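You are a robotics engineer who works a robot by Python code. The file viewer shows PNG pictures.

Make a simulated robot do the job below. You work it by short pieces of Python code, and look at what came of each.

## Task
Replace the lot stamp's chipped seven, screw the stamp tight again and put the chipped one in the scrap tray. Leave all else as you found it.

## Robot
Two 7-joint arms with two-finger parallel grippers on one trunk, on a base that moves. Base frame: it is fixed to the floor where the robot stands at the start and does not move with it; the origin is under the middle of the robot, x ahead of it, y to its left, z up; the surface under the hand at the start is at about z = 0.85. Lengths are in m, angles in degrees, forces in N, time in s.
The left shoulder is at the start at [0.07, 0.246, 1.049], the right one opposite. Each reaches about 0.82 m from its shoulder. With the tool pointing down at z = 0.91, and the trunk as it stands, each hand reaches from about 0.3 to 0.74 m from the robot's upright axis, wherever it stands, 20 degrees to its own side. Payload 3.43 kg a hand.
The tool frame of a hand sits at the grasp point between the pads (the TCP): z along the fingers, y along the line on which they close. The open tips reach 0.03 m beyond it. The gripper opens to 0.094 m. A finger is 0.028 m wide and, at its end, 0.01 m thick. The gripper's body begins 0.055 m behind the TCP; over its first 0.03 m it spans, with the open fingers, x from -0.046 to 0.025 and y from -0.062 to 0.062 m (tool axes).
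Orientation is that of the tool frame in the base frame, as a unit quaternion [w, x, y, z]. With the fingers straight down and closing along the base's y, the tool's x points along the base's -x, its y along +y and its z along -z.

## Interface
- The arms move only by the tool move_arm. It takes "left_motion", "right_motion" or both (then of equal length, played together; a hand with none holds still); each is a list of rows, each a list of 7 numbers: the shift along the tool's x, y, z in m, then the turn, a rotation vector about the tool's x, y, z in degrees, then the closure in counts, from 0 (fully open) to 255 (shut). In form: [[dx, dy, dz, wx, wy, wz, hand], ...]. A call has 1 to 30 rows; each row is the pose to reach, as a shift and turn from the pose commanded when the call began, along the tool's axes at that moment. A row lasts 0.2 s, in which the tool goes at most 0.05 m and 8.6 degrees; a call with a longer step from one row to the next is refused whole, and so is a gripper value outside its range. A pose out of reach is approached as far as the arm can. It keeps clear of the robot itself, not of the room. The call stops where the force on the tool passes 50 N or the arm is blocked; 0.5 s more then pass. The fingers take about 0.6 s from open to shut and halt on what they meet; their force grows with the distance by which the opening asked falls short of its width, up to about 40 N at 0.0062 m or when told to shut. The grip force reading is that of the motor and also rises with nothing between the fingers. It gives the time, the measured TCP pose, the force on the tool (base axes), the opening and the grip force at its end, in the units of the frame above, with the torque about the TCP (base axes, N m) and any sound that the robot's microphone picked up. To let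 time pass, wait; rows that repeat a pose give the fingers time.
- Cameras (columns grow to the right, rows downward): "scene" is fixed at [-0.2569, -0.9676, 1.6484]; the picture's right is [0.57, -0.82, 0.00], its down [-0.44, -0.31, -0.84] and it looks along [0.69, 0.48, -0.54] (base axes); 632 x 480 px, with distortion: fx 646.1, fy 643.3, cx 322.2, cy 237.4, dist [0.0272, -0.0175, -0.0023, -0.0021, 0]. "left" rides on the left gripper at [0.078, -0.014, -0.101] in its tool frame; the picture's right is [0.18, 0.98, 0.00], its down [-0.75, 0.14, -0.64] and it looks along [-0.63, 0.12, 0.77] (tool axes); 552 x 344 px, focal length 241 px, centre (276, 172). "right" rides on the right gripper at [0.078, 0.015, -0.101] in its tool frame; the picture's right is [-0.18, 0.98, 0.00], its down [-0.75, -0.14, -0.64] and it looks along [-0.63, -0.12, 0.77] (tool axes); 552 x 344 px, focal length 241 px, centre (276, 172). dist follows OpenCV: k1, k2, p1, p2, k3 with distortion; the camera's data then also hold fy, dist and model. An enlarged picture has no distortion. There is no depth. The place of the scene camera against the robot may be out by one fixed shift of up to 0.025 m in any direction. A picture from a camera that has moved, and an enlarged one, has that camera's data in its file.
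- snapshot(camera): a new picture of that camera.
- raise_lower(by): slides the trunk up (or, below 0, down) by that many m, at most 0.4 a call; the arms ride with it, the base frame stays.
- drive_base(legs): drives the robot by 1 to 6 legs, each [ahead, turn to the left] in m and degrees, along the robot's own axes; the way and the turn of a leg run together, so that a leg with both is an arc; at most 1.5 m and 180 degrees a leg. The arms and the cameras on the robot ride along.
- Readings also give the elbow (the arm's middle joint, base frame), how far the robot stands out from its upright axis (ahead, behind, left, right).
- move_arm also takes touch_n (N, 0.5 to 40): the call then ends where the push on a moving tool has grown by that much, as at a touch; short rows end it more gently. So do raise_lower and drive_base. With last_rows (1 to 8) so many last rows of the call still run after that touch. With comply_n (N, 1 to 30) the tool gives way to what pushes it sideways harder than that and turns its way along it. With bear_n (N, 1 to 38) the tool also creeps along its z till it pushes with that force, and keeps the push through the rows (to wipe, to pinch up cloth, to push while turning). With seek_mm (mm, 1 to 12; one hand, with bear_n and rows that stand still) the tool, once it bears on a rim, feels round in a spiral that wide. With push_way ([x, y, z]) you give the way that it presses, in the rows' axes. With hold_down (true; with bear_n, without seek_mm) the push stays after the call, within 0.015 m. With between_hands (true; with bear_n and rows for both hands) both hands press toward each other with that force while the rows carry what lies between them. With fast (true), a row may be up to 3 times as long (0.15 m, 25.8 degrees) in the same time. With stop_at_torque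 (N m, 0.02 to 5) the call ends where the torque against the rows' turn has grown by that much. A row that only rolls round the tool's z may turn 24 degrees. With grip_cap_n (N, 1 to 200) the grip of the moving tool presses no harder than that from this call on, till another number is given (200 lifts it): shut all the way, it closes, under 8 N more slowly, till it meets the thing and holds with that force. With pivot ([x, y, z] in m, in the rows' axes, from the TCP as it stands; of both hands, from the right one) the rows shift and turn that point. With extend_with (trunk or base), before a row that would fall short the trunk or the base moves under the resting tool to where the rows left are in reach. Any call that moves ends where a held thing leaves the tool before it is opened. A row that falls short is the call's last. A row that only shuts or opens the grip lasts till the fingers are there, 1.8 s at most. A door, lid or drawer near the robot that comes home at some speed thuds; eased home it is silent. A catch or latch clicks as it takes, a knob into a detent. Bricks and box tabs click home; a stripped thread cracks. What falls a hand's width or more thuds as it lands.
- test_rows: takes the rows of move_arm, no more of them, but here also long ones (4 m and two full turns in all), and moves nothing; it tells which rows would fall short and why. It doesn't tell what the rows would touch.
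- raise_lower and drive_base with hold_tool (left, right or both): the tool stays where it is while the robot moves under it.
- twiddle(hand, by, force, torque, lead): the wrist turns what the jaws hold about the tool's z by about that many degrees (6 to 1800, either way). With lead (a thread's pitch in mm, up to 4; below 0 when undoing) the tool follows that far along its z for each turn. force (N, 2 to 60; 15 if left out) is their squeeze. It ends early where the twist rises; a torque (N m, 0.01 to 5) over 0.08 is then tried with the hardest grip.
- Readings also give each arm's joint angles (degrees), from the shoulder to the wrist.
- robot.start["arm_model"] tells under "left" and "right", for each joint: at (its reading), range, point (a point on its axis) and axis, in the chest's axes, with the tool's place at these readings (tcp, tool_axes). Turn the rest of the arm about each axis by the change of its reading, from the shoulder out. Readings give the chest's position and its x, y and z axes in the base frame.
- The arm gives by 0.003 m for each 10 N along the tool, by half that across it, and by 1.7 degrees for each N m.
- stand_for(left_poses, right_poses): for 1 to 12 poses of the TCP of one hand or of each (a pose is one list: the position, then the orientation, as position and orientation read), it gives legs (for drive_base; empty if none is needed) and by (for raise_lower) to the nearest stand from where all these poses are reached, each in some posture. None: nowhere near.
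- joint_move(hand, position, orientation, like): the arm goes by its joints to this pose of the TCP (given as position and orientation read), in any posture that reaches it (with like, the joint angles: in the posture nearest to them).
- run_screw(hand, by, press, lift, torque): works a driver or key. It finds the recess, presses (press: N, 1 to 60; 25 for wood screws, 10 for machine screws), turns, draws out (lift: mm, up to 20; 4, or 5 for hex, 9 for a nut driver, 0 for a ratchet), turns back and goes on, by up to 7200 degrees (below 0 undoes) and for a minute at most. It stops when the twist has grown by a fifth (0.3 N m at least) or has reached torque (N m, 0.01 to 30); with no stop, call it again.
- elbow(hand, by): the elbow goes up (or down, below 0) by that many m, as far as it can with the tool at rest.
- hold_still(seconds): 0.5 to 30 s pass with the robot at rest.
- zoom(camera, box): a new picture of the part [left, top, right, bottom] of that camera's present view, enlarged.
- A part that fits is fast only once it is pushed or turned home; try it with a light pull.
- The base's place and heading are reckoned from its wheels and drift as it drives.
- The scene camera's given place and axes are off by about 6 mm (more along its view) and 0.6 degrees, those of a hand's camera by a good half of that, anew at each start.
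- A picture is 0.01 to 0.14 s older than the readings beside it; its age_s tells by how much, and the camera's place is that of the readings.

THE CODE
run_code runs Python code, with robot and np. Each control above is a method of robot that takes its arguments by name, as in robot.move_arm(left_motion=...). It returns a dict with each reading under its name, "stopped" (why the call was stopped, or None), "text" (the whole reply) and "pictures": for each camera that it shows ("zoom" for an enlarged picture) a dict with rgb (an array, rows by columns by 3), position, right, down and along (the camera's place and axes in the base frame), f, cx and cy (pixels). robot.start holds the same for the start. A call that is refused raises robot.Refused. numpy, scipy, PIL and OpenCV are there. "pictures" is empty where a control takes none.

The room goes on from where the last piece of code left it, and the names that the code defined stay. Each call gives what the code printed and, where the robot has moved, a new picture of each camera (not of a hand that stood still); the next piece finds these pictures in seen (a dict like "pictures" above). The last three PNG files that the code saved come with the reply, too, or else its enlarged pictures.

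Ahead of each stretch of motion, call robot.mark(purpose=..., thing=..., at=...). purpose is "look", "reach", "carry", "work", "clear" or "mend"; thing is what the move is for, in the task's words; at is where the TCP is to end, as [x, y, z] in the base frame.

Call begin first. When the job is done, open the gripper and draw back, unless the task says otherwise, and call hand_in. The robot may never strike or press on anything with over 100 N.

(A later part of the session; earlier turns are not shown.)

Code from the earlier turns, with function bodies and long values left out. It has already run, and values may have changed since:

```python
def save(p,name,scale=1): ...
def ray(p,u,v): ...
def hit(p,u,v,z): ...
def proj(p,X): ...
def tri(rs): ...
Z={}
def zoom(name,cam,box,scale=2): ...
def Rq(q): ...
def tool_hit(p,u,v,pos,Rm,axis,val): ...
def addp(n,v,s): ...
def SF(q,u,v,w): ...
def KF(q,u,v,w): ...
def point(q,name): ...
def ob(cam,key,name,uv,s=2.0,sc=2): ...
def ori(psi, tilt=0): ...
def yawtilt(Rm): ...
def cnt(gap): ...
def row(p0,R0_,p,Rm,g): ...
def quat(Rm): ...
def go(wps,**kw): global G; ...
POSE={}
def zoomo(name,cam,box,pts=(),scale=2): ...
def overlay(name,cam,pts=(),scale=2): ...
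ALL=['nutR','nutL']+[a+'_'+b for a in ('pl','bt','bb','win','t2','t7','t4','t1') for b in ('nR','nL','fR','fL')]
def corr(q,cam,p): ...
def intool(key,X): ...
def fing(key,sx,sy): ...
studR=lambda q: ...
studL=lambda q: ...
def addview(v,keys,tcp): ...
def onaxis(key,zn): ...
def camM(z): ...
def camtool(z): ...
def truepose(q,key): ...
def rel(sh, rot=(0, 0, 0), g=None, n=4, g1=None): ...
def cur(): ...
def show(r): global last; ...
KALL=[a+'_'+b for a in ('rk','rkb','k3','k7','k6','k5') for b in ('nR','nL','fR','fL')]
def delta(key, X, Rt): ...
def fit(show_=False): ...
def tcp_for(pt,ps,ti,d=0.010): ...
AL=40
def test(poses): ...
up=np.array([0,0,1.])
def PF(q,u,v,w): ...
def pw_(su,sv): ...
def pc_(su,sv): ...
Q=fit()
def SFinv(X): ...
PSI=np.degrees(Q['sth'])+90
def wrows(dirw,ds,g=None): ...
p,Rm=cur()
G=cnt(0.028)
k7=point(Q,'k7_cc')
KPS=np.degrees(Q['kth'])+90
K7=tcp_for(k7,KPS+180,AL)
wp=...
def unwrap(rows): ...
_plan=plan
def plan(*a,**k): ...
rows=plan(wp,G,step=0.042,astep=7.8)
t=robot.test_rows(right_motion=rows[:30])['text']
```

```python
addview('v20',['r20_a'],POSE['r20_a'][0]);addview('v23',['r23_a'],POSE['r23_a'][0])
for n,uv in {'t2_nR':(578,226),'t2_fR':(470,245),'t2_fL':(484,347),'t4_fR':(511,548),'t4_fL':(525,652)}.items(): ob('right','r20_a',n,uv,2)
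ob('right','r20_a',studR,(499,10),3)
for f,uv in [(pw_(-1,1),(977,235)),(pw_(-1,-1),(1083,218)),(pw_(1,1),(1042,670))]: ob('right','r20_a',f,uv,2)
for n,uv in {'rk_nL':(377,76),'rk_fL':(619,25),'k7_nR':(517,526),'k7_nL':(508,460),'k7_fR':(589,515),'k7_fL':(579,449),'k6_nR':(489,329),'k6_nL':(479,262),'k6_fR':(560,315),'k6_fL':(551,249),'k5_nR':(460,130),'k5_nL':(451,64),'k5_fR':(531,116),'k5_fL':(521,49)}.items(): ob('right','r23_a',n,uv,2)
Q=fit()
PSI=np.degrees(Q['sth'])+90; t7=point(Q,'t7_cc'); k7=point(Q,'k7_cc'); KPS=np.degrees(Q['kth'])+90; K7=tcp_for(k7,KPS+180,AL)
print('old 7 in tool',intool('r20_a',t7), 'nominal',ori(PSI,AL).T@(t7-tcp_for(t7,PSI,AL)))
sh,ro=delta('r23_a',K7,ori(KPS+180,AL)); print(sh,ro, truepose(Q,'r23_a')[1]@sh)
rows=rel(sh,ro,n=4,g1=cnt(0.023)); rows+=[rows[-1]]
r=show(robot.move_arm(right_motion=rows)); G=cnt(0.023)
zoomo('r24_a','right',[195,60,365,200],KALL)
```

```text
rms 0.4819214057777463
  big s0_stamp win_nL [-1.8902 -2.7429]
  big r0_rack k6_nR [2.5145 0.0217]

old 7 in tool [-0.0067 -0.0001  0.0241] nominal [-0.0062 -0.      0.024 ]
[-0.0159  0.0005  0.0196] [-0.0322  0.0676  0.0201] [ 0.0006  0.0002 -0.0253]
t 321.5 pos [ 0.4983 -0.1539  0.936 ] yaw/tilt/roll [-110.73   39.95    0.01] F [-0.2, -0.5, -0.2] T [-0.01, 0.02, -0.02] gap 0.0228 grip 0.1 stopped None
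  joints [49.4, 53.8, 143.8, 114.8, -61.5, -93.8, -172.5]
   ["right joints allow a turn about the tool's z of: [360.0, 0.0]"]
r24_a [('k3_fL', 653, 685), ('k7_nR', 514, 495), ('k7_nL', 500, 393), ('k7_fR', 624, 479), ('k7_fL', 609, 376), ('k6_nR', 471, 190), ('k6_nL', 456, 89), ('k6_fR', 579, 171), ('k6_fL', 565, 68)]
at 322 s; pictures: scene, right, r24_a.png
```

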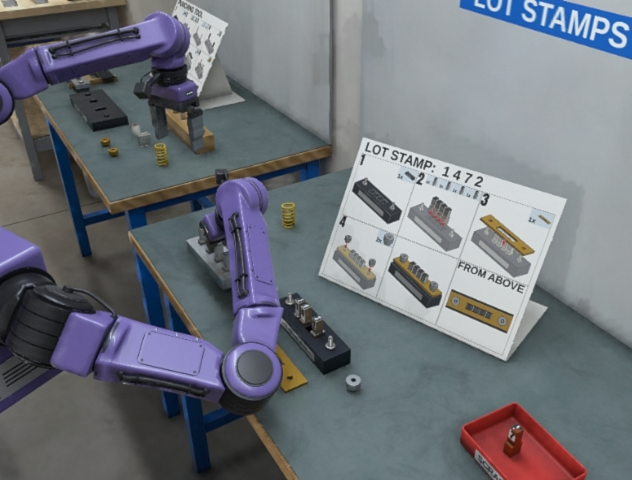

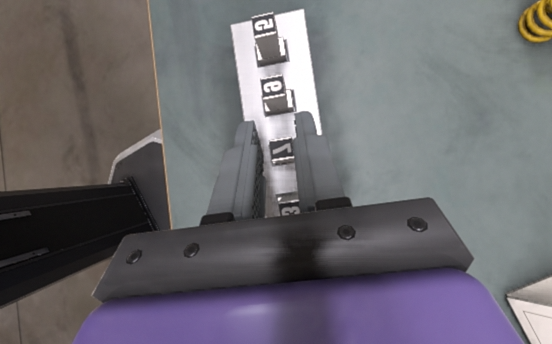

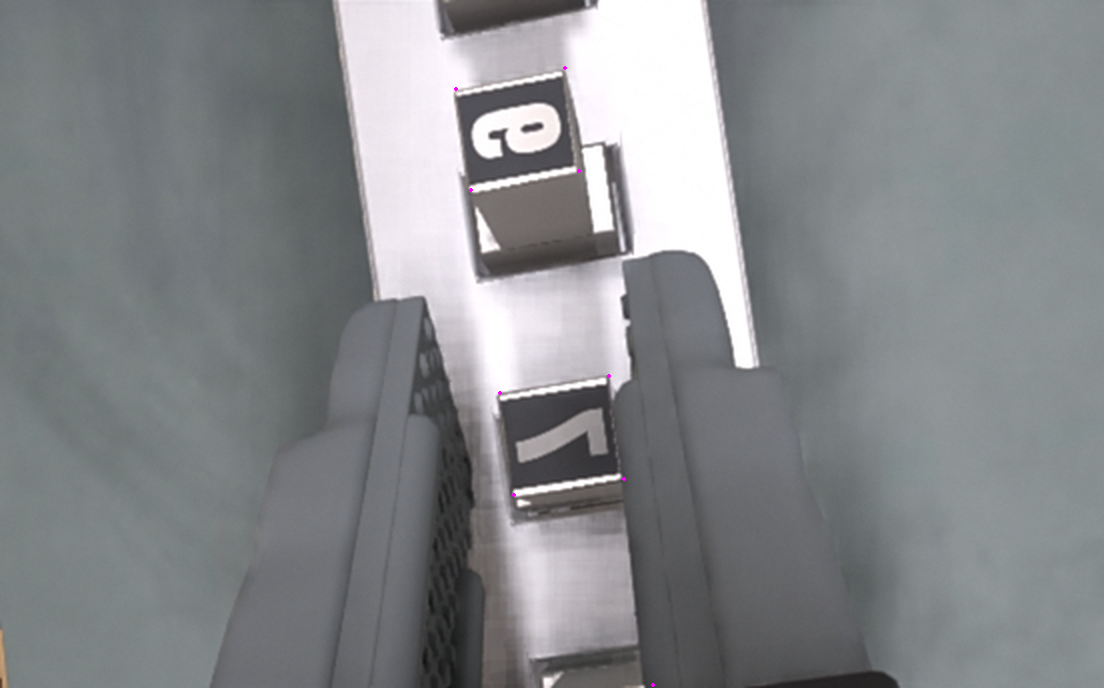

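```python
addview('v24',['r24_a'],POSE['r24_a'][0])
for n,uv in {'k7_nR':(513,496),'k7_nL':(499,394),'k7_fR':(623,479),'k7_fL':(608,377),'k6_nR':(471,192),'k6_nL':(456,91),'k6_fR':(579,172),'k6_fL':(564,70)}.items(): ob('right','r24_a',n,uv,2)
Q=fit()
k7=point(Q,'k7_cc'); KPS=np.degrees(Q['kth'])+90; K7=tcp_for(k7,KPS+180,AL)
sh,ro=delta('r24_a',K7,ori(KPS+180,AL)); print(sh,ro, truepose(Q,'r24_a')[1]@sh)
r=show(robot.move_arm(right_motion=[[*map(float,sh),*map(float,ro),cnt(0.019)],[*map(float,sh),*map(float,ro),255]])); G=255
zoomo('r25_a','right',[195,60,365,200],KALL)
robot.mark(purpose='carry',thing='spare seven, into the stamp',at=list(map(float,tcp_for(point(Q,'t7_cc'),PSI,AL))))
r=show(robot.move_arm(right_motion=wrows(up,[0.003,0.008,0.013,0.018,0.023,0.028]),touch_n=10))
zoomo('r26_a','right',[195,60,365,200],KALL)
```

```text
rms 0.4766496647094901
  big s0_stamp win_nL [-1.8929 -2.7535]
  big r0_rack k6_nR [2.5091 0.0134]

[-0.0005  0.0011  0.0004] [-0.1005  0.0439  0.163 ] [ 0.001  -0.0005 -0.0006]
t 322.1 pos [ 0.5002 -0.1545  0.9359] yaw/tilt/roll [-110.59   39.9    -0.11] F [-0.7, 0.0, 1.2] T [0.02, 0.05, 0.02] gap 0.014 grip 40.1 stopped None
  joints [49.5, 53.7, 143.7, 114.4, -61.4, -93.9, -172.8]
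   ["right joints allow a turn about the tool's z of: [360.0, 0.0]"]
r25_a [('k7_nR', 494, 501), ('k7_nL', 479, 400), ('k7_fR', 602, 485), ('k7_fL', 587, 383), ('k6_nR', 450, 198), ('k6_nL', 436, 97), ('k6_fR', 558, 178), ('k6_fL', 543, 76)]
t 323.8 pos [ 0.5013 -0.1545  0.9655] yaw/tilt/roll [-110.59   39.9    -0.11] F [0.3, -0.3, -1.5] T [-0.01, -0.02, -0.02] gap 0.014 grip 40.4 stopped None
  joints [60.5, 56.9, 135.8, 113.3, -56.2, -91.8, -172.1]
   ["right joints allow a turn about the tool's z of: [360.0, 0.0]"]
r26_a [('k3_nL', 543, 675), ('k3_fL', 634, 663), ('k7_nR', 518, 505), ('k7_nL', 506, 420), ('k7_fR', 609, 491), ('k7_fL', 597, 405), ('k6_nR', 482, 249), ('k6_nL', 470, 165), ('k6_fR', 573, 234), ('k6_fL', 560, 148)]
at 324 s; pictures: scene, right, r25_a.png, r26_a.png
```

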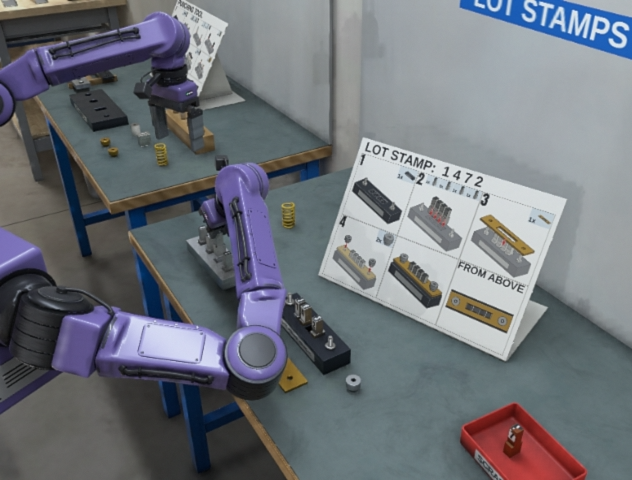

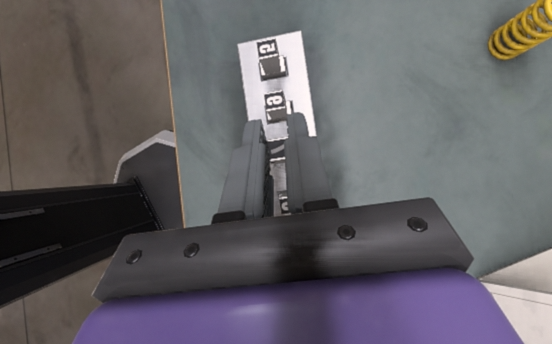

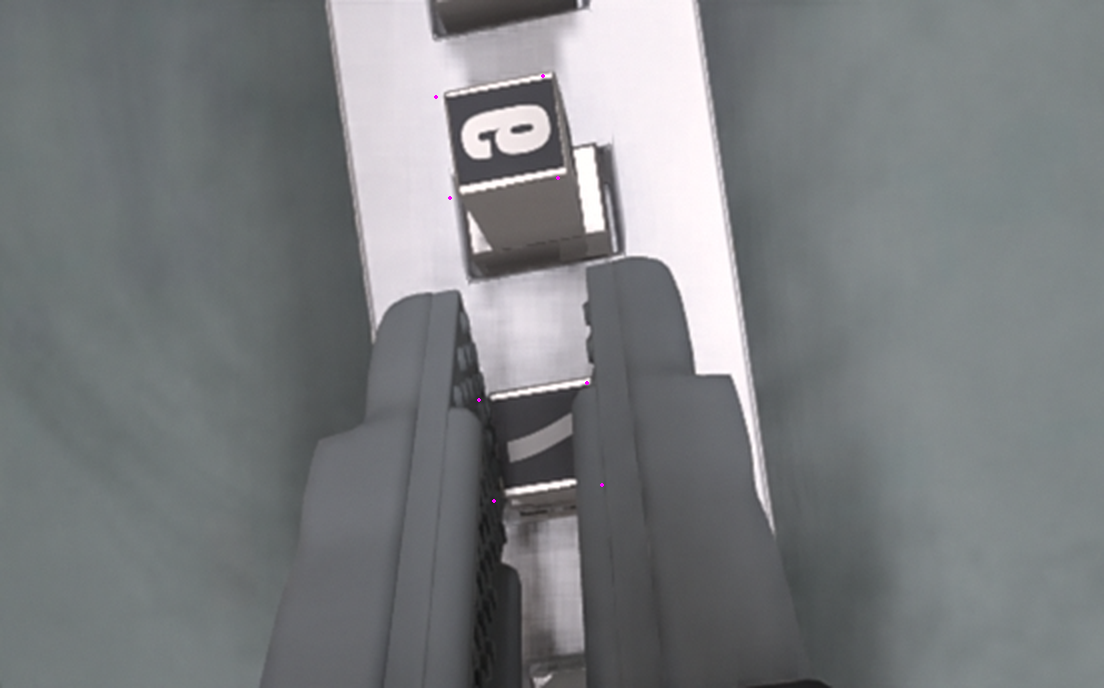

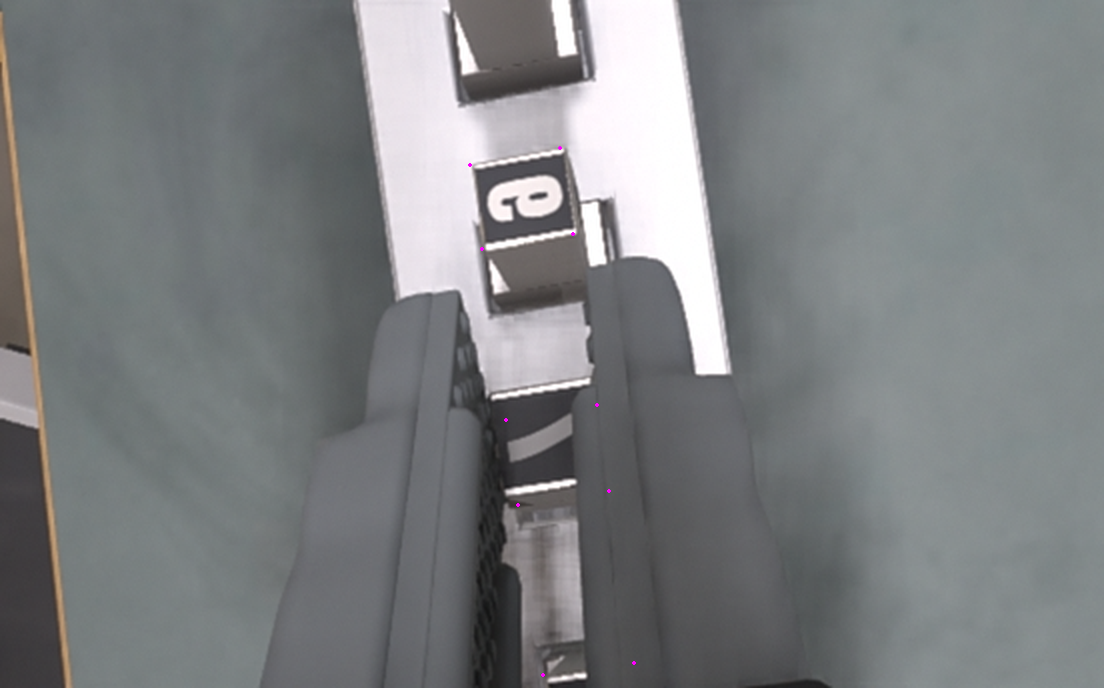

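```python
addview('v25',['r25_a'],POSE['r25_a'][0])
for n,uv in {'k7_nR':(505,496),'k7_nL':(491,395),'k6_nR':(461,194),'k6_nL':(445,93),'k6_fR':(569,174),'k6_fL':(554,72)}.items(): ob('right','r25_a',n,uv,2)
Q=fit()
PSI=np.degrees(Q['sth'])+90; t7=point(Q,'t7_cc'); k7=point(Q,'k7_cc')
held=intool('r25_a',k7); held[1]=0; print(intool('r25_a',k7), yawtilt(truepose(Q,'r25_a')[1]),np.degrees(Q['kth']))
ALh=yawtilt(truepose(Q,'r25_a')[1])[1]
T7=t7-ori(PSI,ALh)@held; print(T7)
p,Rm=cur(); ps=yawtilt(Rm)[0]%360
mid=(p+T7)/2; mid[2]=1.022
wp=[(p+0.035*up,ps-2,AL,255),(np.array([p[0]-0.008,p[1]-0.035,1.018]),ps-25,AL,255),(mid,(ps+PSI)/2,AL,255),(np.array([T7[0]+0.004,T7[1]+0.015,1.018]),PSI+15,AL,255),(T7+0.063*up,PSI,ALh,255),(T7+0.028*up,PSI,ALh,255)]
rows=plan(wp,255,step=0.03,astep=8.1); print(len(rows))
print(robot.test_rows(right_motion=rows[:30])['text'])
P=np.array([p+Rm@np.array(r_[:3]) for r_ in rows]); print(np.array([SFinv(x) for x in P])*1000)
```

```text
rms 0.47509934091397876
  big s0_stamp win_nL [-1.8997 -2.76  ]

[-0.0068 -0.0002  0.0247] (np.float64(-110.68682022401198), np.float64(39.958948257702616), np.float64(-0.08975088667901755)) -20.816307951384037
[ 0.4368 -0.4291  0.9425]
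32
every row is in reach
[[278.8878 -46.6355 131.1203]
 [278.8822 -46.6345 151.5965]
 [273.8626 -45.7364 159.2548]
 [262.571  -43.7254 164.6605]
 [249.6166 -41.44   167.823 ]
 [238.9617 -39.6017 168.9753]
 [228.9716 -37.9155 169.7183]
 [218.9643 -36.2528 170.3682]
 [208.9368 -34.6068 170.9282]
 [198.886  -32.9712 171.4015]
 [188.8089 -31.3393 171.7914]
 [178.7022 -29.7045 172.1011]
 [168.5629 -28.0605 172.3337]
 [158.3879 -26.4005 172.4926]
 [148.1741 -24.7181 172.5809]
 [137.9106 -23.0051 172.6023]
 [127.3145 -21.2028 172.5754]
 [116.3371 -19.3057 172.5051]
 [105.1047 -17.3441 172.3864]
 [ 93.7439 -15.3481 172.2144]
 [ 82.381  -13.3478 171.984 ]
 [ 71.1425 -11.3736 171.6903]
 [ 60.1548  -9.4556 171.3284]
 [ 49.5443  -7.6239 170.8932]
 [ 39.4375  -5.9089 170.3798]
 [ 29.9607  -4.3406 169.7832]
 [ 21.2405  -2.9493 169.0985]
 [ 13.1571  -1.7322 168.0556]
 [  4.6983  -0.5486 163.7291]
 [  0.6553   0.     155.9442]
 [  0.6553   0.     134.791 ]
 [  0.6553   0.     121.1171]]
at 324 s; pictures: scene
```

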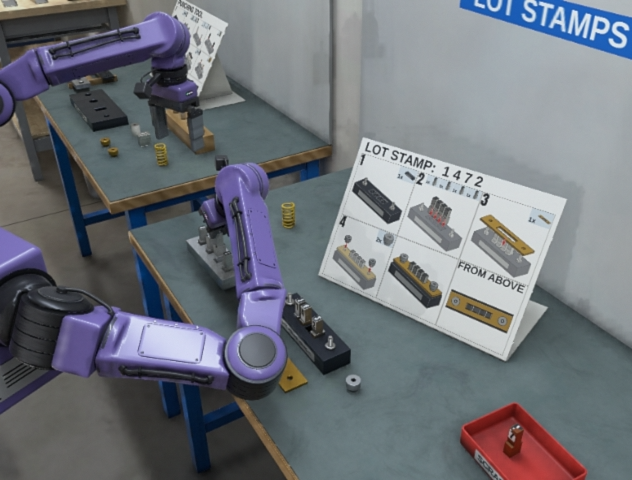

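```python
r=show(robot.move_arm(right_motion=rows[:30]))
zoomo('r27_a','right',[195,40,415,205],ALL+[studR,studL]+[pc_(-1,1),pc_(-1,-1)]+[pw_(a,b) for a in (1,-1) for b in (1,-1)])
zoomo('s27','scene',[270,255,375,365],ALL+[studR,studL],1.5)
```

```text
t 330.4 pos [ 0.4354 -0.4277  1.0038] yaw/tilt/roll [67.05 39.95  0.08] F [0.4, -0.1, -0.4] T [0.02, -0.03, -0.01] gap 0.014 grip 40.4 stopped None
  joints [150.2, 52.3, 32.1, 104.3, -24.8, -145.8, 20.2]
   ["right joints allow a turn about the tool's z of: [220.0, -200.0]"]
r27_a [('nutR', 429, 200), ('pl_nR', 515, 116), ('pl_fR', 336, 151), ('bt_nR', 541, 132), ('bt_fR', 323, 175), ('bb_nR', 542, 181), ('bb_fR', 349, 217), ('win_nR', 497, 360), ('win_nL', 545, 683), ('win_fR', 422, 373), ('t2_nR', 484, 351), ('t2_nL', 493, 413), ('t2_fR', 418, 362), ('t2_fL', 428, 423), ('t7_nR', 498, 443), ('t7_nL', 507, 505), ('t7_fR', 432, 454), ('t7_fL', 441, 515), ('t4_nR', 512, 536), ('t4_nL', 521, 598), ('t4_fR', 446, 546), ('t4_fL', 455, 608), ('t1_nR', 526, 629), ('t1_fR', 459, 638), ('.', 433, 211), ('.', 662, 142), ('.', 826, 109), ('.', 786, 623), ('.', 855, 613), ('.', 741, 338), ('.', 810, 327)]
s27 [('nutR', 523, 513), ('nutL', 258, 230), ('pl_nR', 498, 650), ('pl_nL', 158, 267), ('pl_fR', 638, 590), ('pl_fL', 287, 220), ('bt_nR', 478, 692), ('bt_nL', 142, 307), ('bt_fR', 655, 615), ('bt_fL', 306, 246), ('bb_nL', 147, 395), ('bb_fR', 653, 708), ('bb_fL', 309, 333), ('win_nR', 429, 510), ('win_nL', 290, 357), ('win_fR', 486, 487), ('win_fL', 345, 336), ('t2_nR', 430, 436), ('t2_nL', 405, 408), ('t2_fR', 476, 418), ('t2_fL', 450, 391), ('t7_nR', 393, 395), ('t7_nL', 368, 369), ('t7_fR', 438, 377), ('t7_fL', 413, 351), ('t4_nR', 356, 356), ('t4_nL', 332, 330), ('t4_fR', 401, 338), ('t4_fL', 376, 313), ('t1_nR', 320, 317),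 ('t1_nL', 297, 292), ('t1_fR', 364, 300), ('t1_fL', 341, 275), ('.', 523, 535), ('.', 259, 251)]
at 330 s; pictures: scene, right, r27_a.png, s27.png
```

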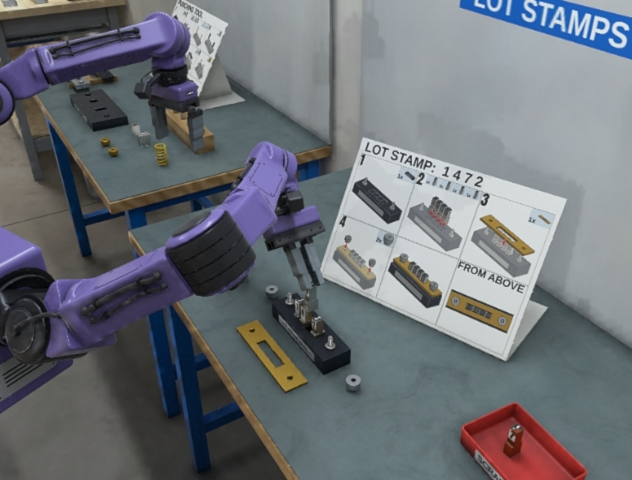

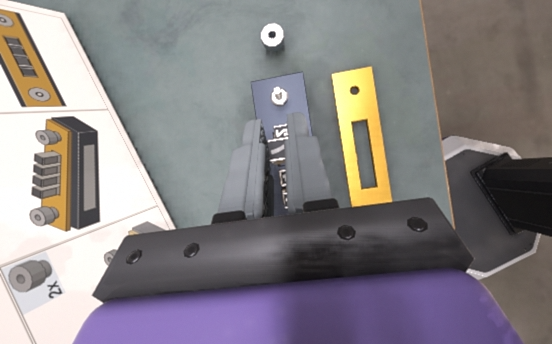

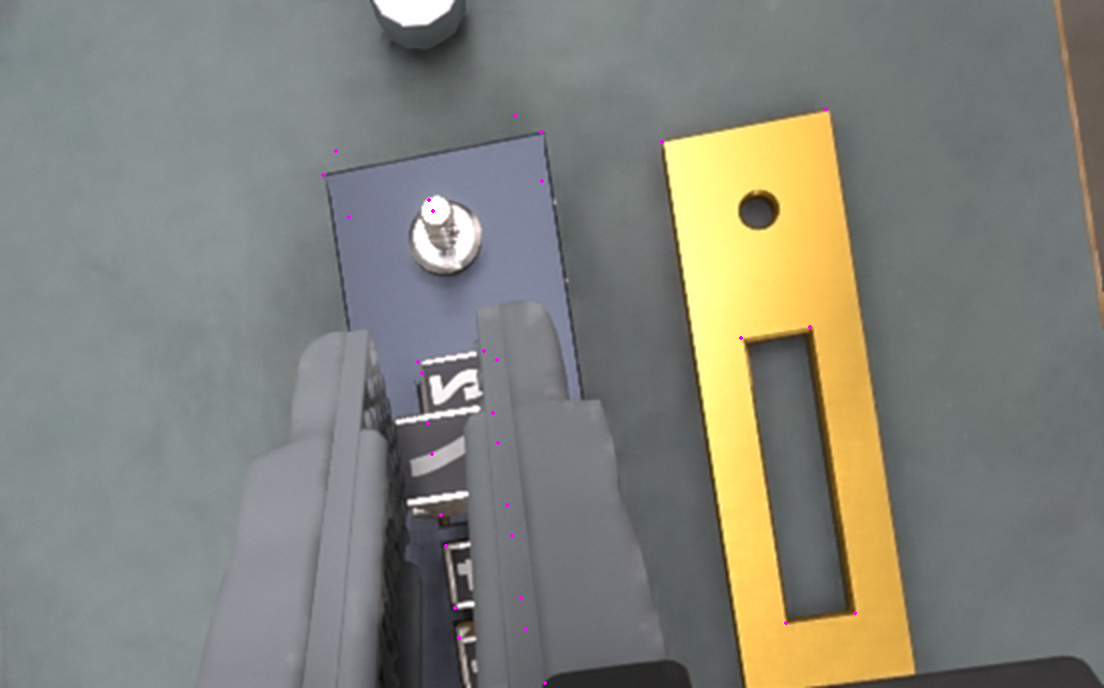

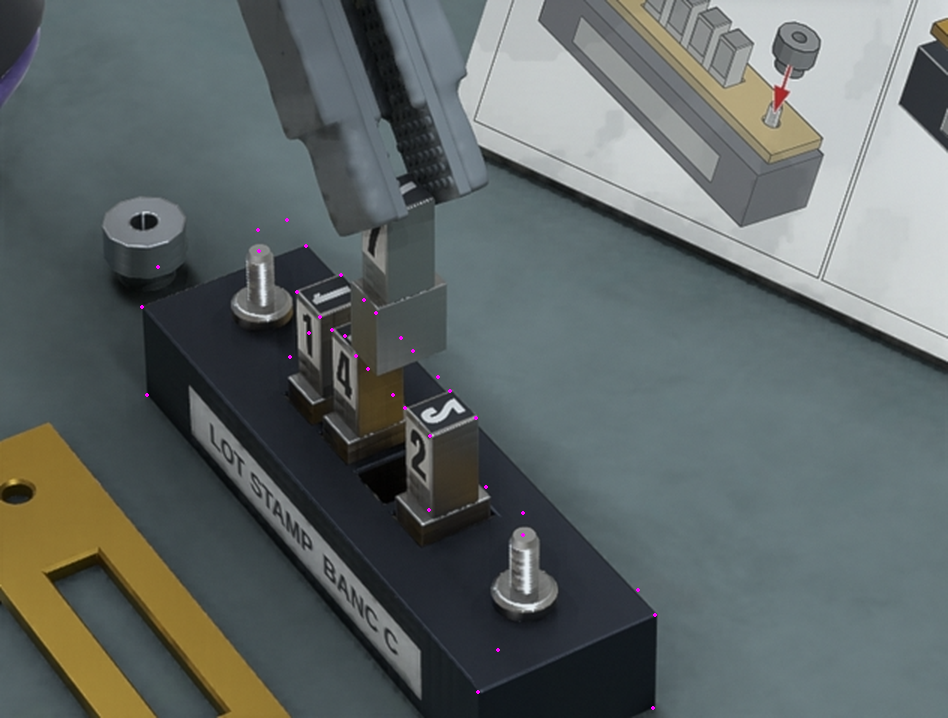

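```python
addview('v27',['r27_a'],POSE['r27_a'][0])
for n,uv in {'bt_nR':(544,132),'bt_fR':(326,174),'t2_fR':(421,361),'t4_fR':(448,545),'t4_fL':(457,607)}.items(): ob('right','r27_a',n,uv,2)
ob('right','r27_a',studR,(436,210),2)
for f,uv in [(pc_(-1,1),(664,142)),(pc_(-1,-1),(829,109)),(pw_(-1,1),(743,338)),(pw_(-1,-1),(813,326)),(pw_(1,1),(787,623)),(pw_(1,-1),(857,613))]: ob('right','r27_a',f,uv,2)
Q=fit()
PSI=np.degrees(Q['sth'])+90; t7=point(Q,'t7_cc')
T7=t7-ori(PSI,ALh)@held
sh,ro=delta('r27_a',T7+0.0225*up,ori(PSI,ALh)); print(sh,ro, truepose(Q,'r27_a')[1]@sh)
rows=rel(sh,ro,n=5); rows+=[rows[-1]]
r=show(robot.move_arm(right_motion=rows))
PLP=[pc_(-1,1),pc_(-1,-1)]+[pw_(a,b) for a in (1,-1) for b in (1,-1)]
zoomo('r28_a','right',[195,40,415,205],ALL+[studR,studL]+PLP)
foot=[SF(Q,-Q['pitch']/2+a*Q['tw'],b*0.011,Q['bh']+0.0045) for a in (1,-1) for b in (1,-1)]
zoomo('s28','scene',[270,270,360,350],foot+['t2_nR','t2_nL','t2_fR'],2)
```

```text
rms 0.4686384428783401
  big s0_stamp win_nL [-1.9246 -2.7718]

[-0.0246 -0.0009  0.0297] [ 0.0981 -0.0082  0.0343] [ 0.0006 -0.0005 -0.0385]
t 331.8 pos [ 0.4367 -0.4278  0.9652] yaw/tilt/roll [67.05 39.95  0.08] F [0.3, 0.0, -1.4] T [0.01, -0.04, -0.01] gap 0.014 grip 39.7 stopped None
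  joints [145.0, 54.7, 33.3, 106.1, -31.5, -141.3, 19.8]
   ["right joints allow a turn about the tool's z of: [220.0, -210.0]"]
r28_a [('nutR', 415, 137), ('pl_nR', 520, 42), ('pl_fR', 306, 86), ('bt_nR', 550, 66), ('bt_fR', 292, 117), ('bb_nR', 549, 131), ('bb_fR', 326, 174), ('win_nR', 497, 335), ('win_fR', 408, 350), ('t2_nR', 481, 319), ('t2_nL', 492, 395), ('t2_fR', 401, 333), ('t2_fL', 412, 408), ('t7_nR', 498, 432), ('t7_nL', 509, 508), ('t7_fR', 417, 445), ('t7_fL', 428, 520), ('t4_nR', 514, 546), ('t4_nL', 526, 622), ('t4_fR', 434, 558), ('t4_fL', 445, 633), ('t1_nR', 531, 660), ('t1_fR', 450, 670), ('.', 420, 153), ('.', 689, 84), ('.', 883, 46), ('.', 833, 646), ('.', 914, 635), ('.', 782, 314), ('.', 863, 300)]
s28 [('.', 633, 617), ('.', 509, 667), ('.', 678, 666), ('.', 553, 716), ('t2_nR', 641, 619), ('t2_nL', 595, 569), ('t2_fR', 725, 586)]
at 332 s; pictures: scene, right, r28_a.png, s28.png
```

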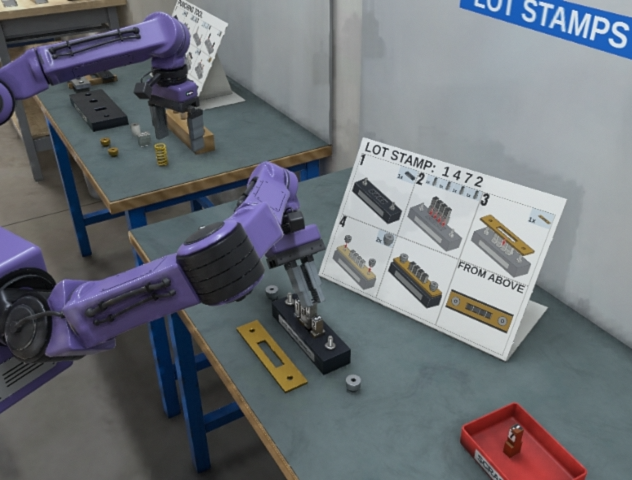

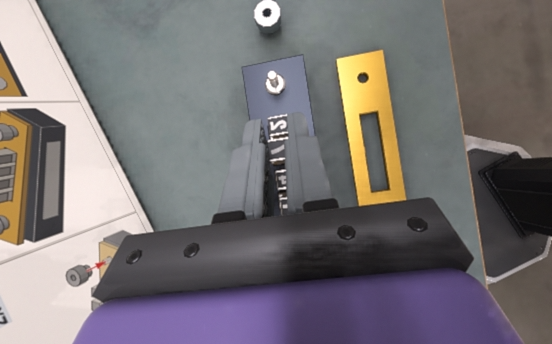

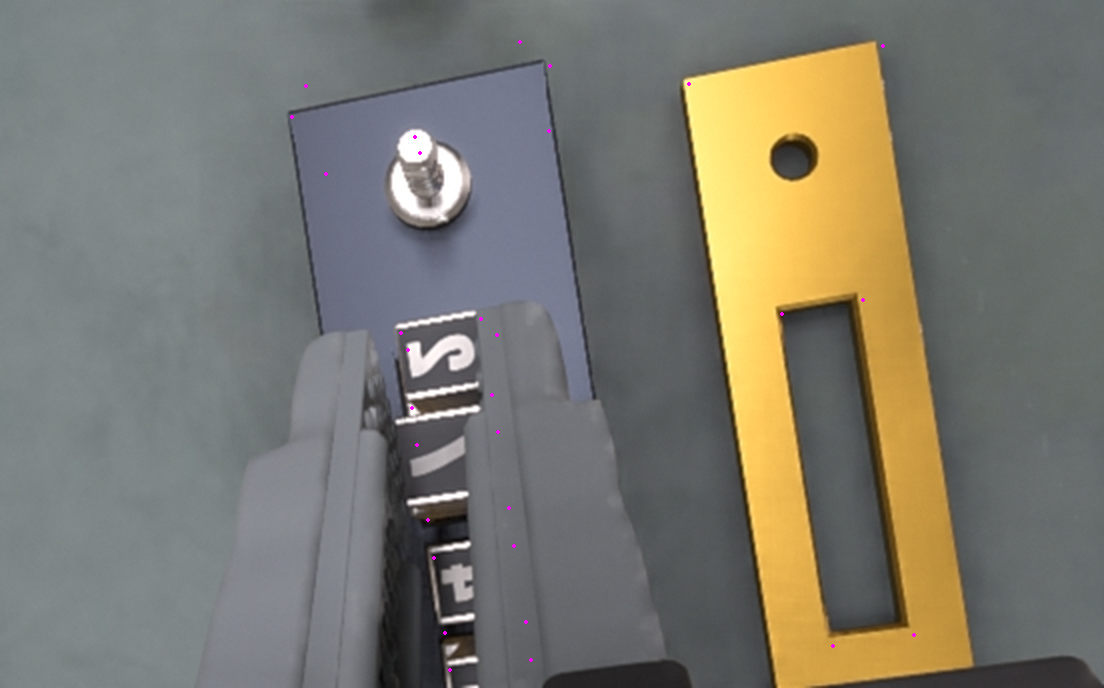

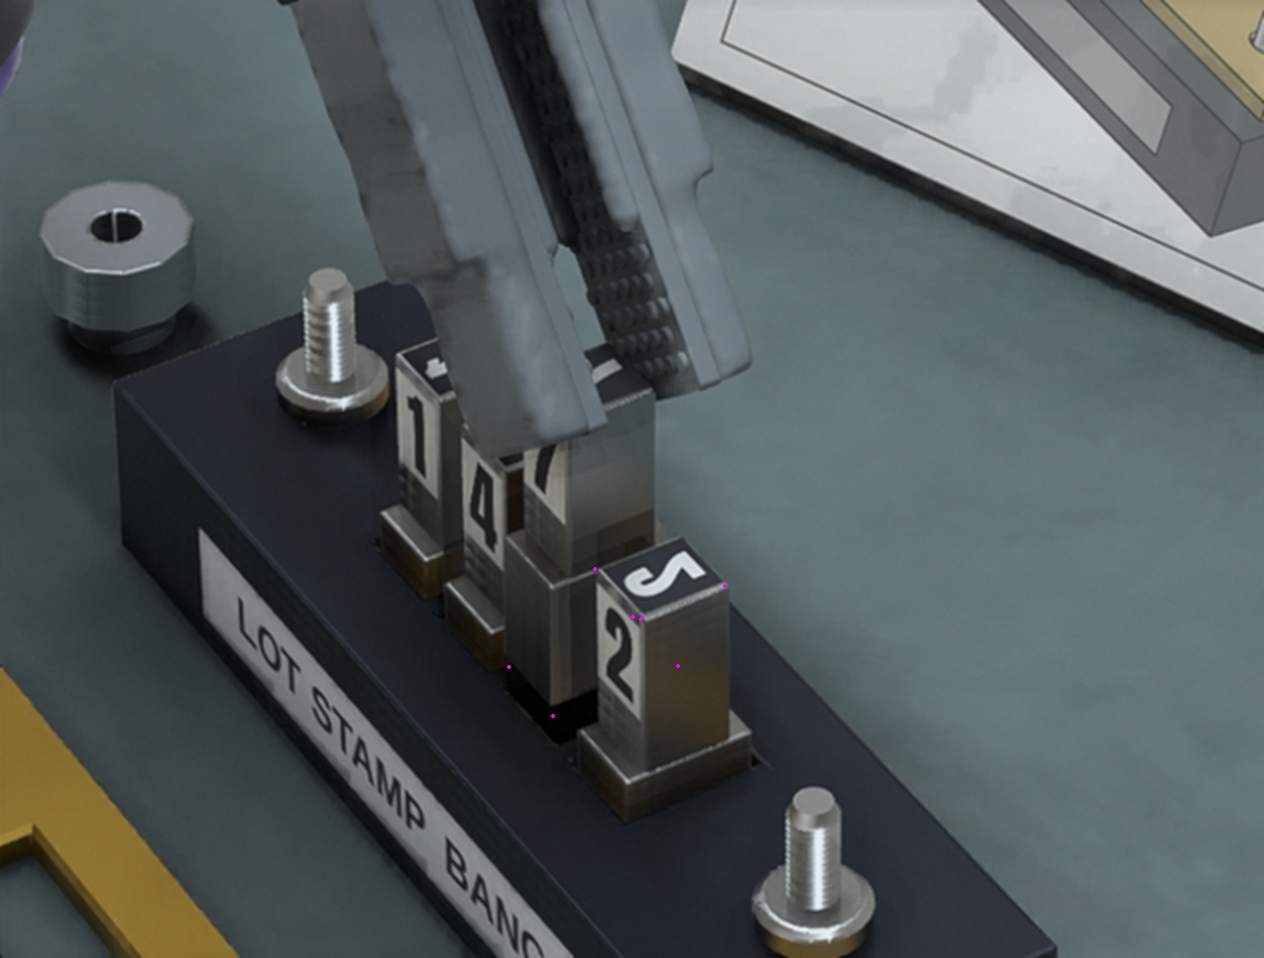

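```python
addview('v28',['r28_a'],POSE['r28_a'][0])
for n,uv in {'bt_nR':(545,60),'bt_fR':(289,112),'t2_fR':(397,325),'t2_fL':(408,400),'t4_fR':(429,549),'t4_fL':(440,624),'t1_fR':(446,661)}.items(): ob('right','r28_a',n,uv,2)
ob('right','r28_a',studR,(415,145),2)
for f,uv in [(pc_(-1,1),(685,80)),(pc_(-1,-1),(876,41)),(pw_(-1,1),(777,307)),(pw_(-1,-1),(857,294)),(pw_(1,1),(829,637)),(pw_(1,-1),(908,625))]: ob('right','r28_a',f,uv,2)
Q=fit()
PSI=np.degrees(Q['sth'])+90; t7=point(Q,'t7_cc')
p,Rm=truepose(Q,'r28_a'); top=p+Rm@held; print('held top in stamp frame',SFinv(top)*1000, yawtilt(Rm),PSI,ALh)
c=corr(Q,'scene',Z['s28'])
X=SFinv(top)
print('top fR pred',proj(c,SF(Q,X[0]-Q['tw'],X[1]+Q['td'],X[2]))*2,'seen (654,390)')
print('t2 foot top nR',SFinv(hit(c,626/2,782/2,Q['z0']+0.0398))*1000,'t2 foot at base',SFinv(hit(c,627/2,822/2,Q['z0']+Q['bh']))*1000)
print('t7 foot top nR',SFinv(hit(c,553/2,582/2,Q['z0']+X[2]-0.030))*1000,'bottom',SFinv(hit(c,553/2,705/2,Q['z0']+X[2]-0.054))*1000)
print('t4 foot top nR',SFinv(hit(c,491/2,635/2,Q['z0']+0.0398))*1000)
```

```text
rms 0.46460373274226824
  big s0_stamp win_nL [-1.8958 -2.7593]

held top in stamp frame [-10.3877  -0.43    92.6802] (np.float64(67.0814610068279), np.float64(39.967918513044104), np.float64(0.20647768983826675)) 67.09428061214524 39.958948257702616
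top fR pred [652.2254 395.3853] seen (654,390)
t2 foot top nR [-36.7056 -10.2024  39.8   ] t2 foot at base [-38.4553 -11.1525  33.6845]
t7 foot top nR [-15.0373  -9.6613  62.6802] bottom [-14.9091 -10.0322  38.6802]
t4 foot top nR [  2.8739 -10.5414  39.8   ]
at 332 s; pictures: none, as the robot has not moved
```

```python
eu=SF(Q,1,0,0)-SF(Q,0,0,0); ev=SF(Q,0,1,0)-SF(Q,0,0,0)
Rm=truepose(Q,'r28_a')[1]
off=0.0002*eu+0.0004*ev
rows=[[*map(float,Rm.T@(off-d*up)),0,0,0,255] for d in (0.002,0.005,0.008,0.012,0.016,0.019,0.022,0.024,0.026,0.028)]
r=show(robot.move_arm(right_motion=rows,touch_n=6))
zoomo('r29_a','right',[195,60,365,200],ALL+[studR,studL])
zoomo('s29','scene',[270,270,360,350],['t7_fR','t2_nR','t2_nL','t2_fR'],2)
```

```text
t 334.4 pos [ 0.4371 -0.4286  0.943 ] yaw/tilt/roll [67.26 40.08 -0.04] F [-0.4, -0.3, -0.1] T [-0.04, -0.03, 0.0] gap 0.014 grip 40.5 stopped stopped in row 10 (right hand): the force on the tool changed by as much as was asked; the commanded pose now lies on the row's line, as far along as the tool got
  joints [141.7, 55.5, 33.9, 106.7, -35.6, -138.1, 19.2]
   ["right joints allow a turn about the tool's z of: [220.0, -210.0]"]
r29_a [('bb_fR', 374, 56), ('win_nR', 592, 253), ('win_fR', 474, 274), ('t2_nR', 568, 225), ('t2_nL', 583, 328), ('t2_fR', 460, 245), ('t2_fL', 474, 346), ('t7_nR', 591, 378), ('t7_nL', 606, 481), ('t7_fR', 482, 396), ('t7_fL', 497, 498), ('t4_nR', 613, 532), ('t4_nL', 628, 635), ('t4_fR', 504, 548), ('t4_fL', 519, 650), ('t1_nR', 636, 686), ('.', 488, 7)]
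s29 [('t7_fR', 655, 512), ('t2_nR', 641, 619), ('t2_nL', 595, 569), ('t2_fR', 724, 586)]
at 334 s; pictures: scene, right, r29_a.png, s29.png
```

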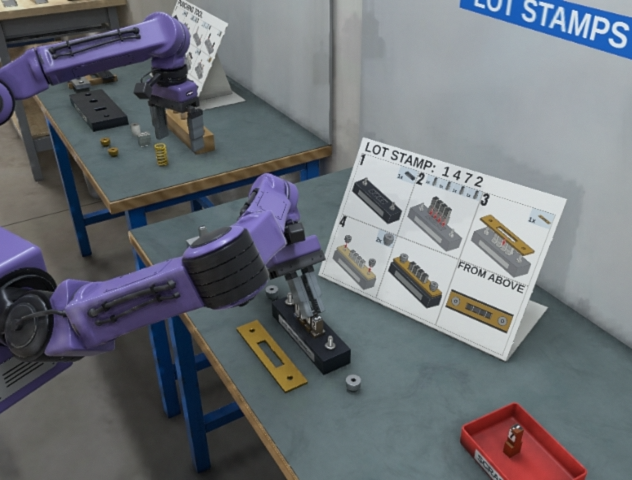

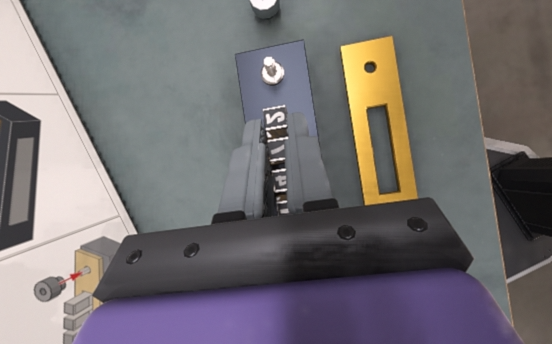

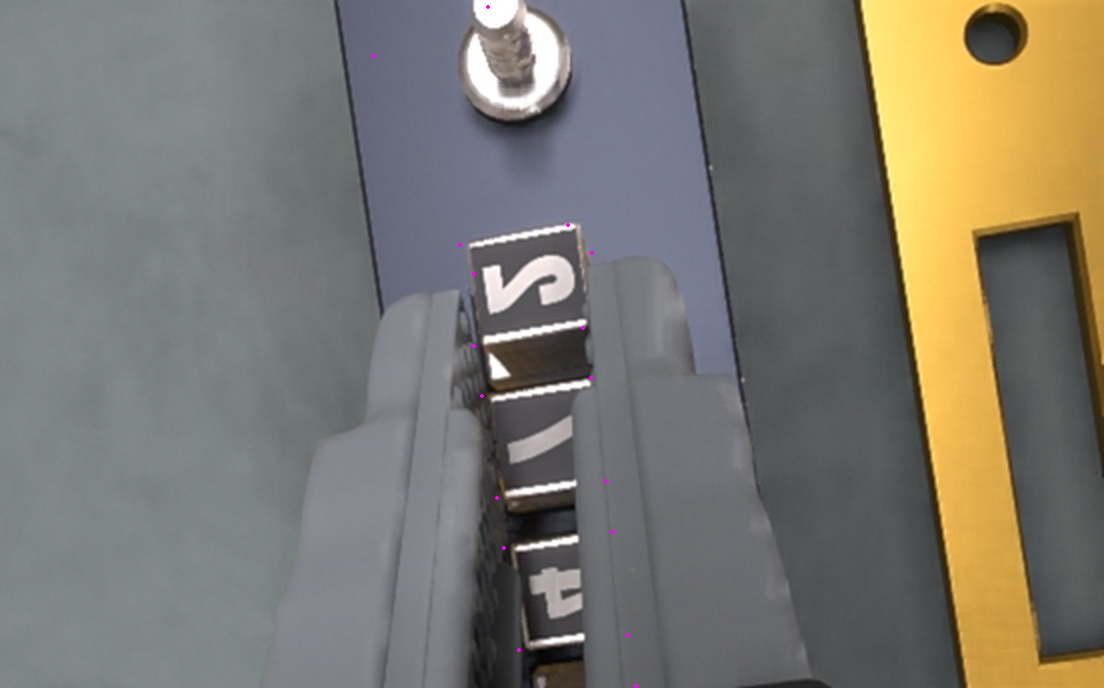

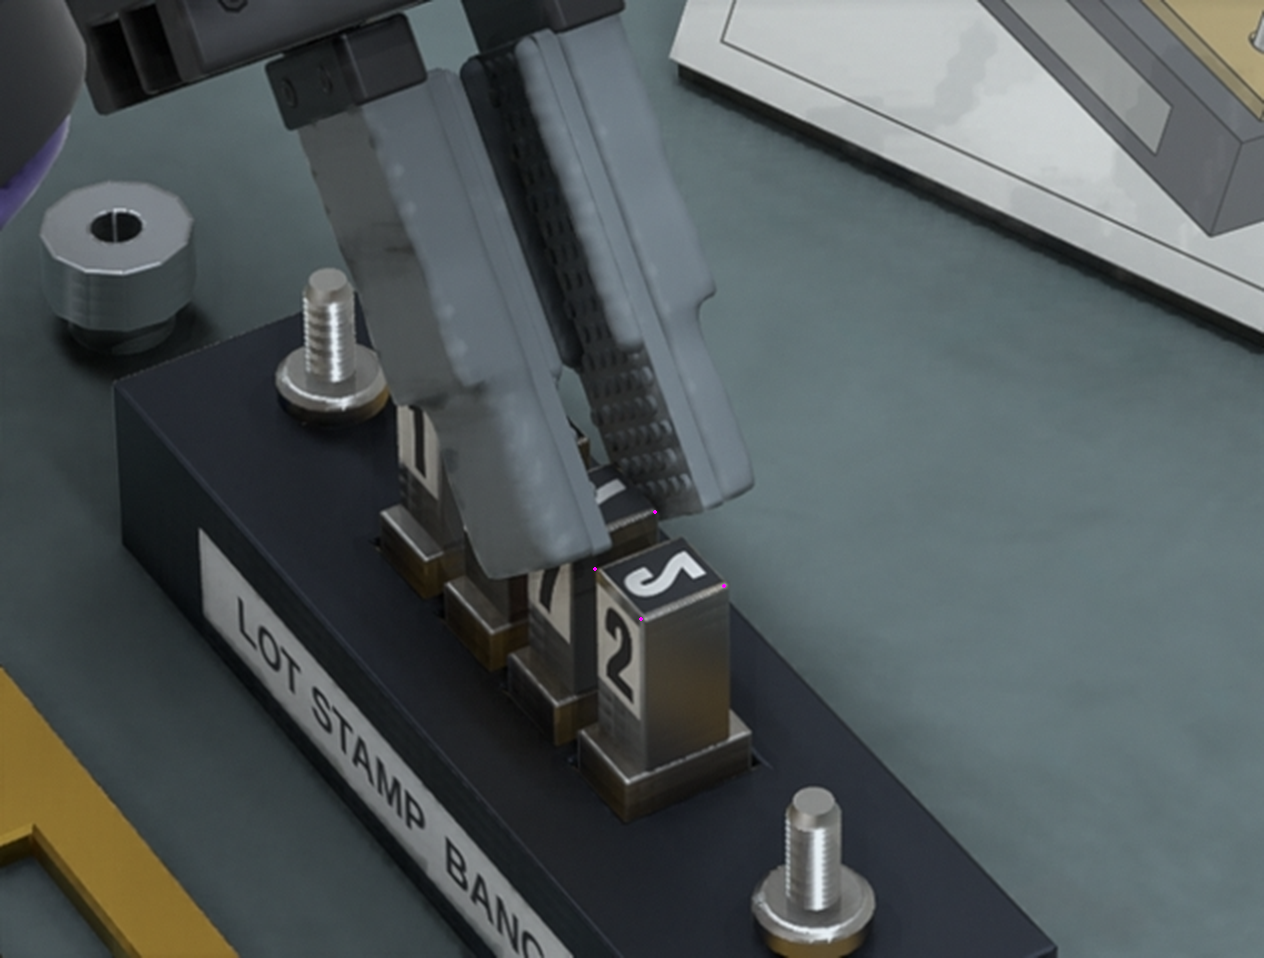

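```python
p,Rm=cur()
robot.mark(purpose='clear',thing='new seven',at=list(map(float,p+0.03*up)))
r=show(robot.move_arm(right_motion=[[0,0,0,0,0,0,cnt(0.026)]])); G=cnt(0.026)
PPS=np.degrees(Q['pth'])+90
robot.mark(purpose='reach',thing="the stamp's cover plate",at=list(map(float,PF(Q,0,0,0.031))))
r=go([(p+0.022*up,PSI,AL,G),(SF(Q,0.002,-0.03,0.122),PSI,26,cnt(0.04)),(PF(Q,0,0.006,0.095),PPS,8,cnt(0.052)),(PF(Q,0,0,0.055),PPS,0,cnt(0.054))],step=0.03)
zoomo('r30_a','right',[130,0,430,215],PLP+[pc_(1,1),pc_(1,-1)])
zoomo('s30','scene',[260,280,370,380],[],1.5)
```

```text
t 335.1 pos [ 0.4372 -0.4286  0.9427] yaw/tilt/roll [67.08 40.01 -0.01] F [0.7, -0.5, 0.3] T [-0.01, -0.04, 0.0] gap 0.0263 grip 0.1 stopped None
  joints [141.7, 55.5, 33.9, 106.7, -35.7, -138.1, 19.2]
   ["right joints allow a turn about the tool's z of: [220.0, -210.0]"]
t 337.3 pos [ 0.3608 -0.399   0.9045] yaw/tilt/roll [67.41  0.1   0.06] F [-0.5, 0.6, 1.3] T [0.0, 0.03, -0.02] gap 0.0541 grip 0.1 stopped None
  joints [151.6, 102.7, 42.4, 127.7, -39.2, -137.0, 14.5]
   ["right joints allow a turn about the tool's z of: [160.0, -200.0]"]
r30_a [('.', 542, 524), ('.', 612, 513), ('.', 467, 210), ('.', 560, 191), ('.', 534, 675), ('.', 679, 656)]
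s30 []
at 337 s; pictures: scene, right, r30_a.png, s30.png
```

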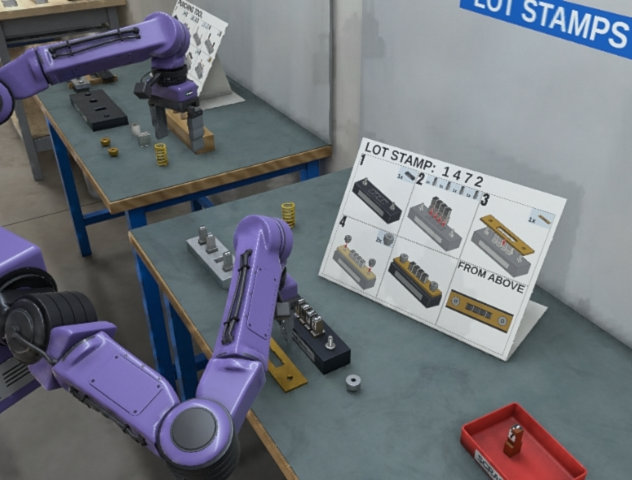

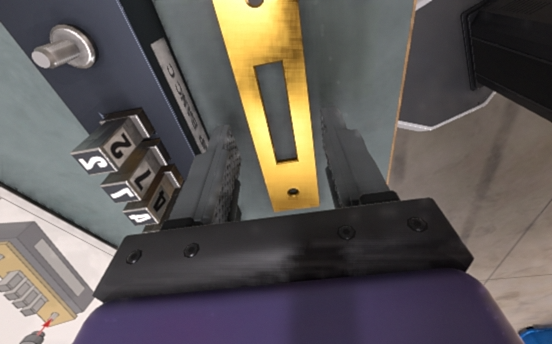

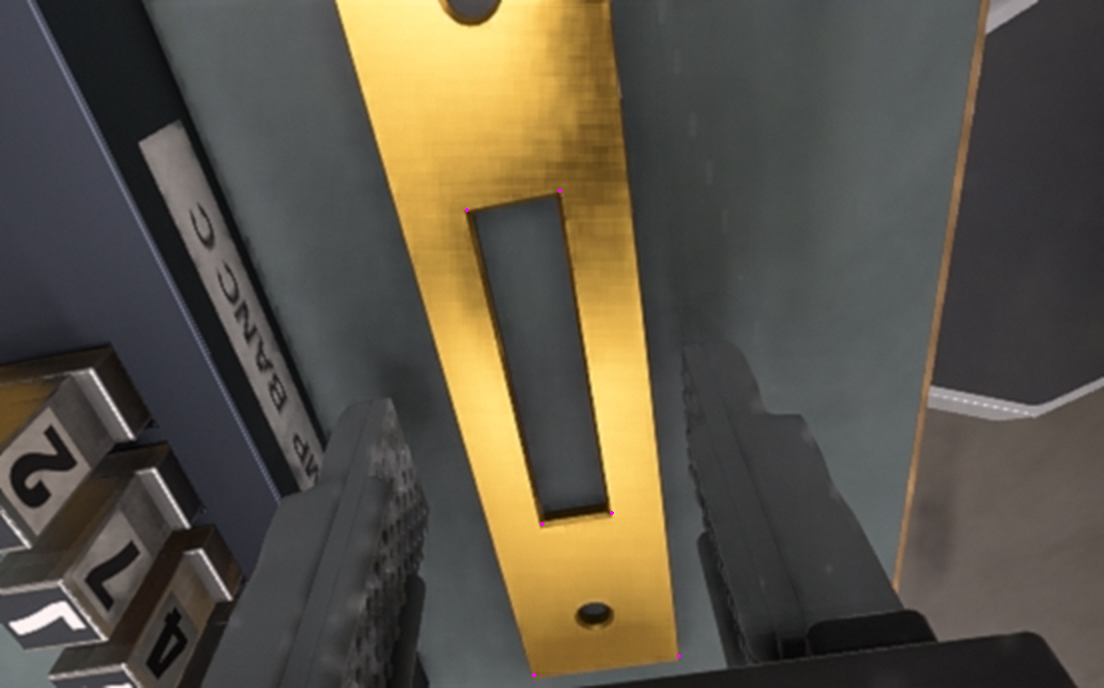

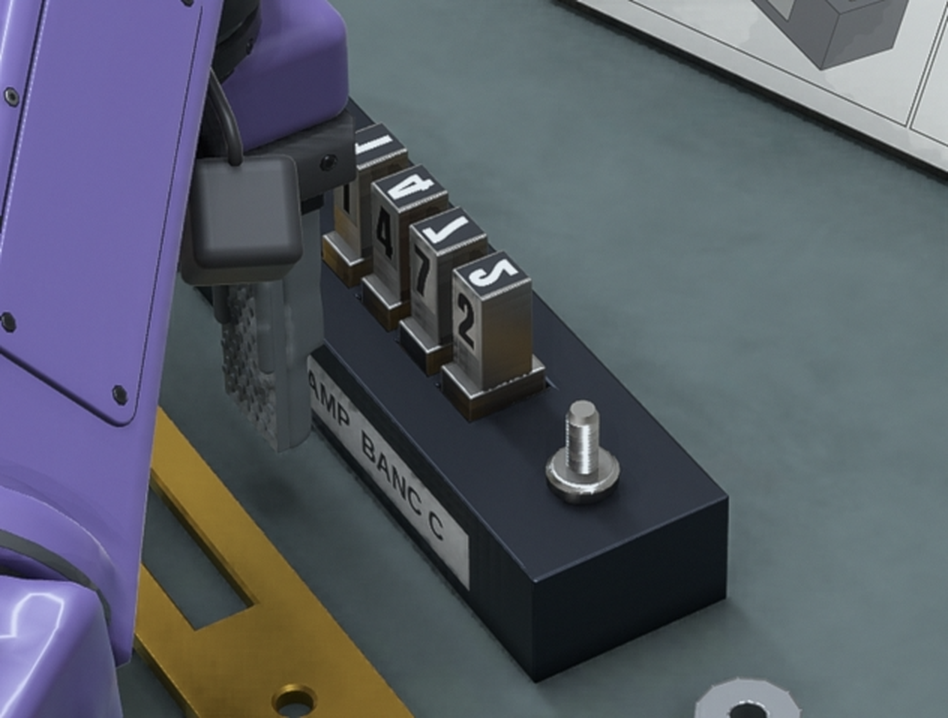

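```python
addview('v30',['r30_a'],POSE['r30_a'][0])
for f,uv in [(pc_(1,1),(534,676)),(pc_(1,-1),(679,657)),(pw_(-1,1),(467,211)),(pw_(-1,-1),(560,192)),(pw_(1,1),(542,525)),(pw_(1,-1),(612,514))]: ob('right','r30_a',f,uv,2)
Q=fit()
PPS=np.degrees(Q['pth'])+90; PSI=np.degrees(Q['sth'])+90
sh,ro=delta('r30_a',PF(Q,0,0,0.0313),ori(PPS)); print(sh,ro)
rows=rel(sh,ro,n=4,g1=cnt(0.051)); rows+=[rows[-1]]
r=show(robot.move_arm(right_motion=rows,touch_n=5)); G=cnt(0.051)
r=show(robot.move_arm(right_motion=[[0,0,0,0,0,0,255]])); G=255
zoomo('r31_a','right',[165,0,385,200],PLP)
```

```text
rms 0.4610306024831004
  big s0_stamp win_nL [-1.8895 -2.7607]

[-0.0002  0.001   0.0258] [-0.0134  0.0017 -0.0286]
t 338.8 pos [ 0.3587 -0.398   0.8803] yaw/tilt/roll [67.41 -0.29 -0.19] F [1.2, -0.9, 3.7] T [-0.06, 0.13, 0.05] gap 0.0509 grip 0.0 stopped None
  joints [149.5, 105.4, 40.4, 128.7, -46.5, -132.3, 10.2]
   ["right joints allow a turn about the tool's z of: [170.0, -200.0]"]
t 339.4 pos [ 0.3583 -0.3977  0.8803] yaw/tilt/roll [67.41 -0.32  0.06] F [-0.5, -1.6, 3.9] T [0.21, -0.05, 0.03] gap 0.0435 grip 40.0 stopped None
  joints [149.4, 105.2, 40.4, 128.7, -46.2, -132.4, 10.3]
   ["right joints allow a turn about the tool's z of: [170.0, -200.0]"]
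r31_a [('.', 544, 642), ('.', 628, 630), ('.', 446, 281), ('.', 562, 258)]
at 339 s; pictures: scene, right, r31_a.png
```

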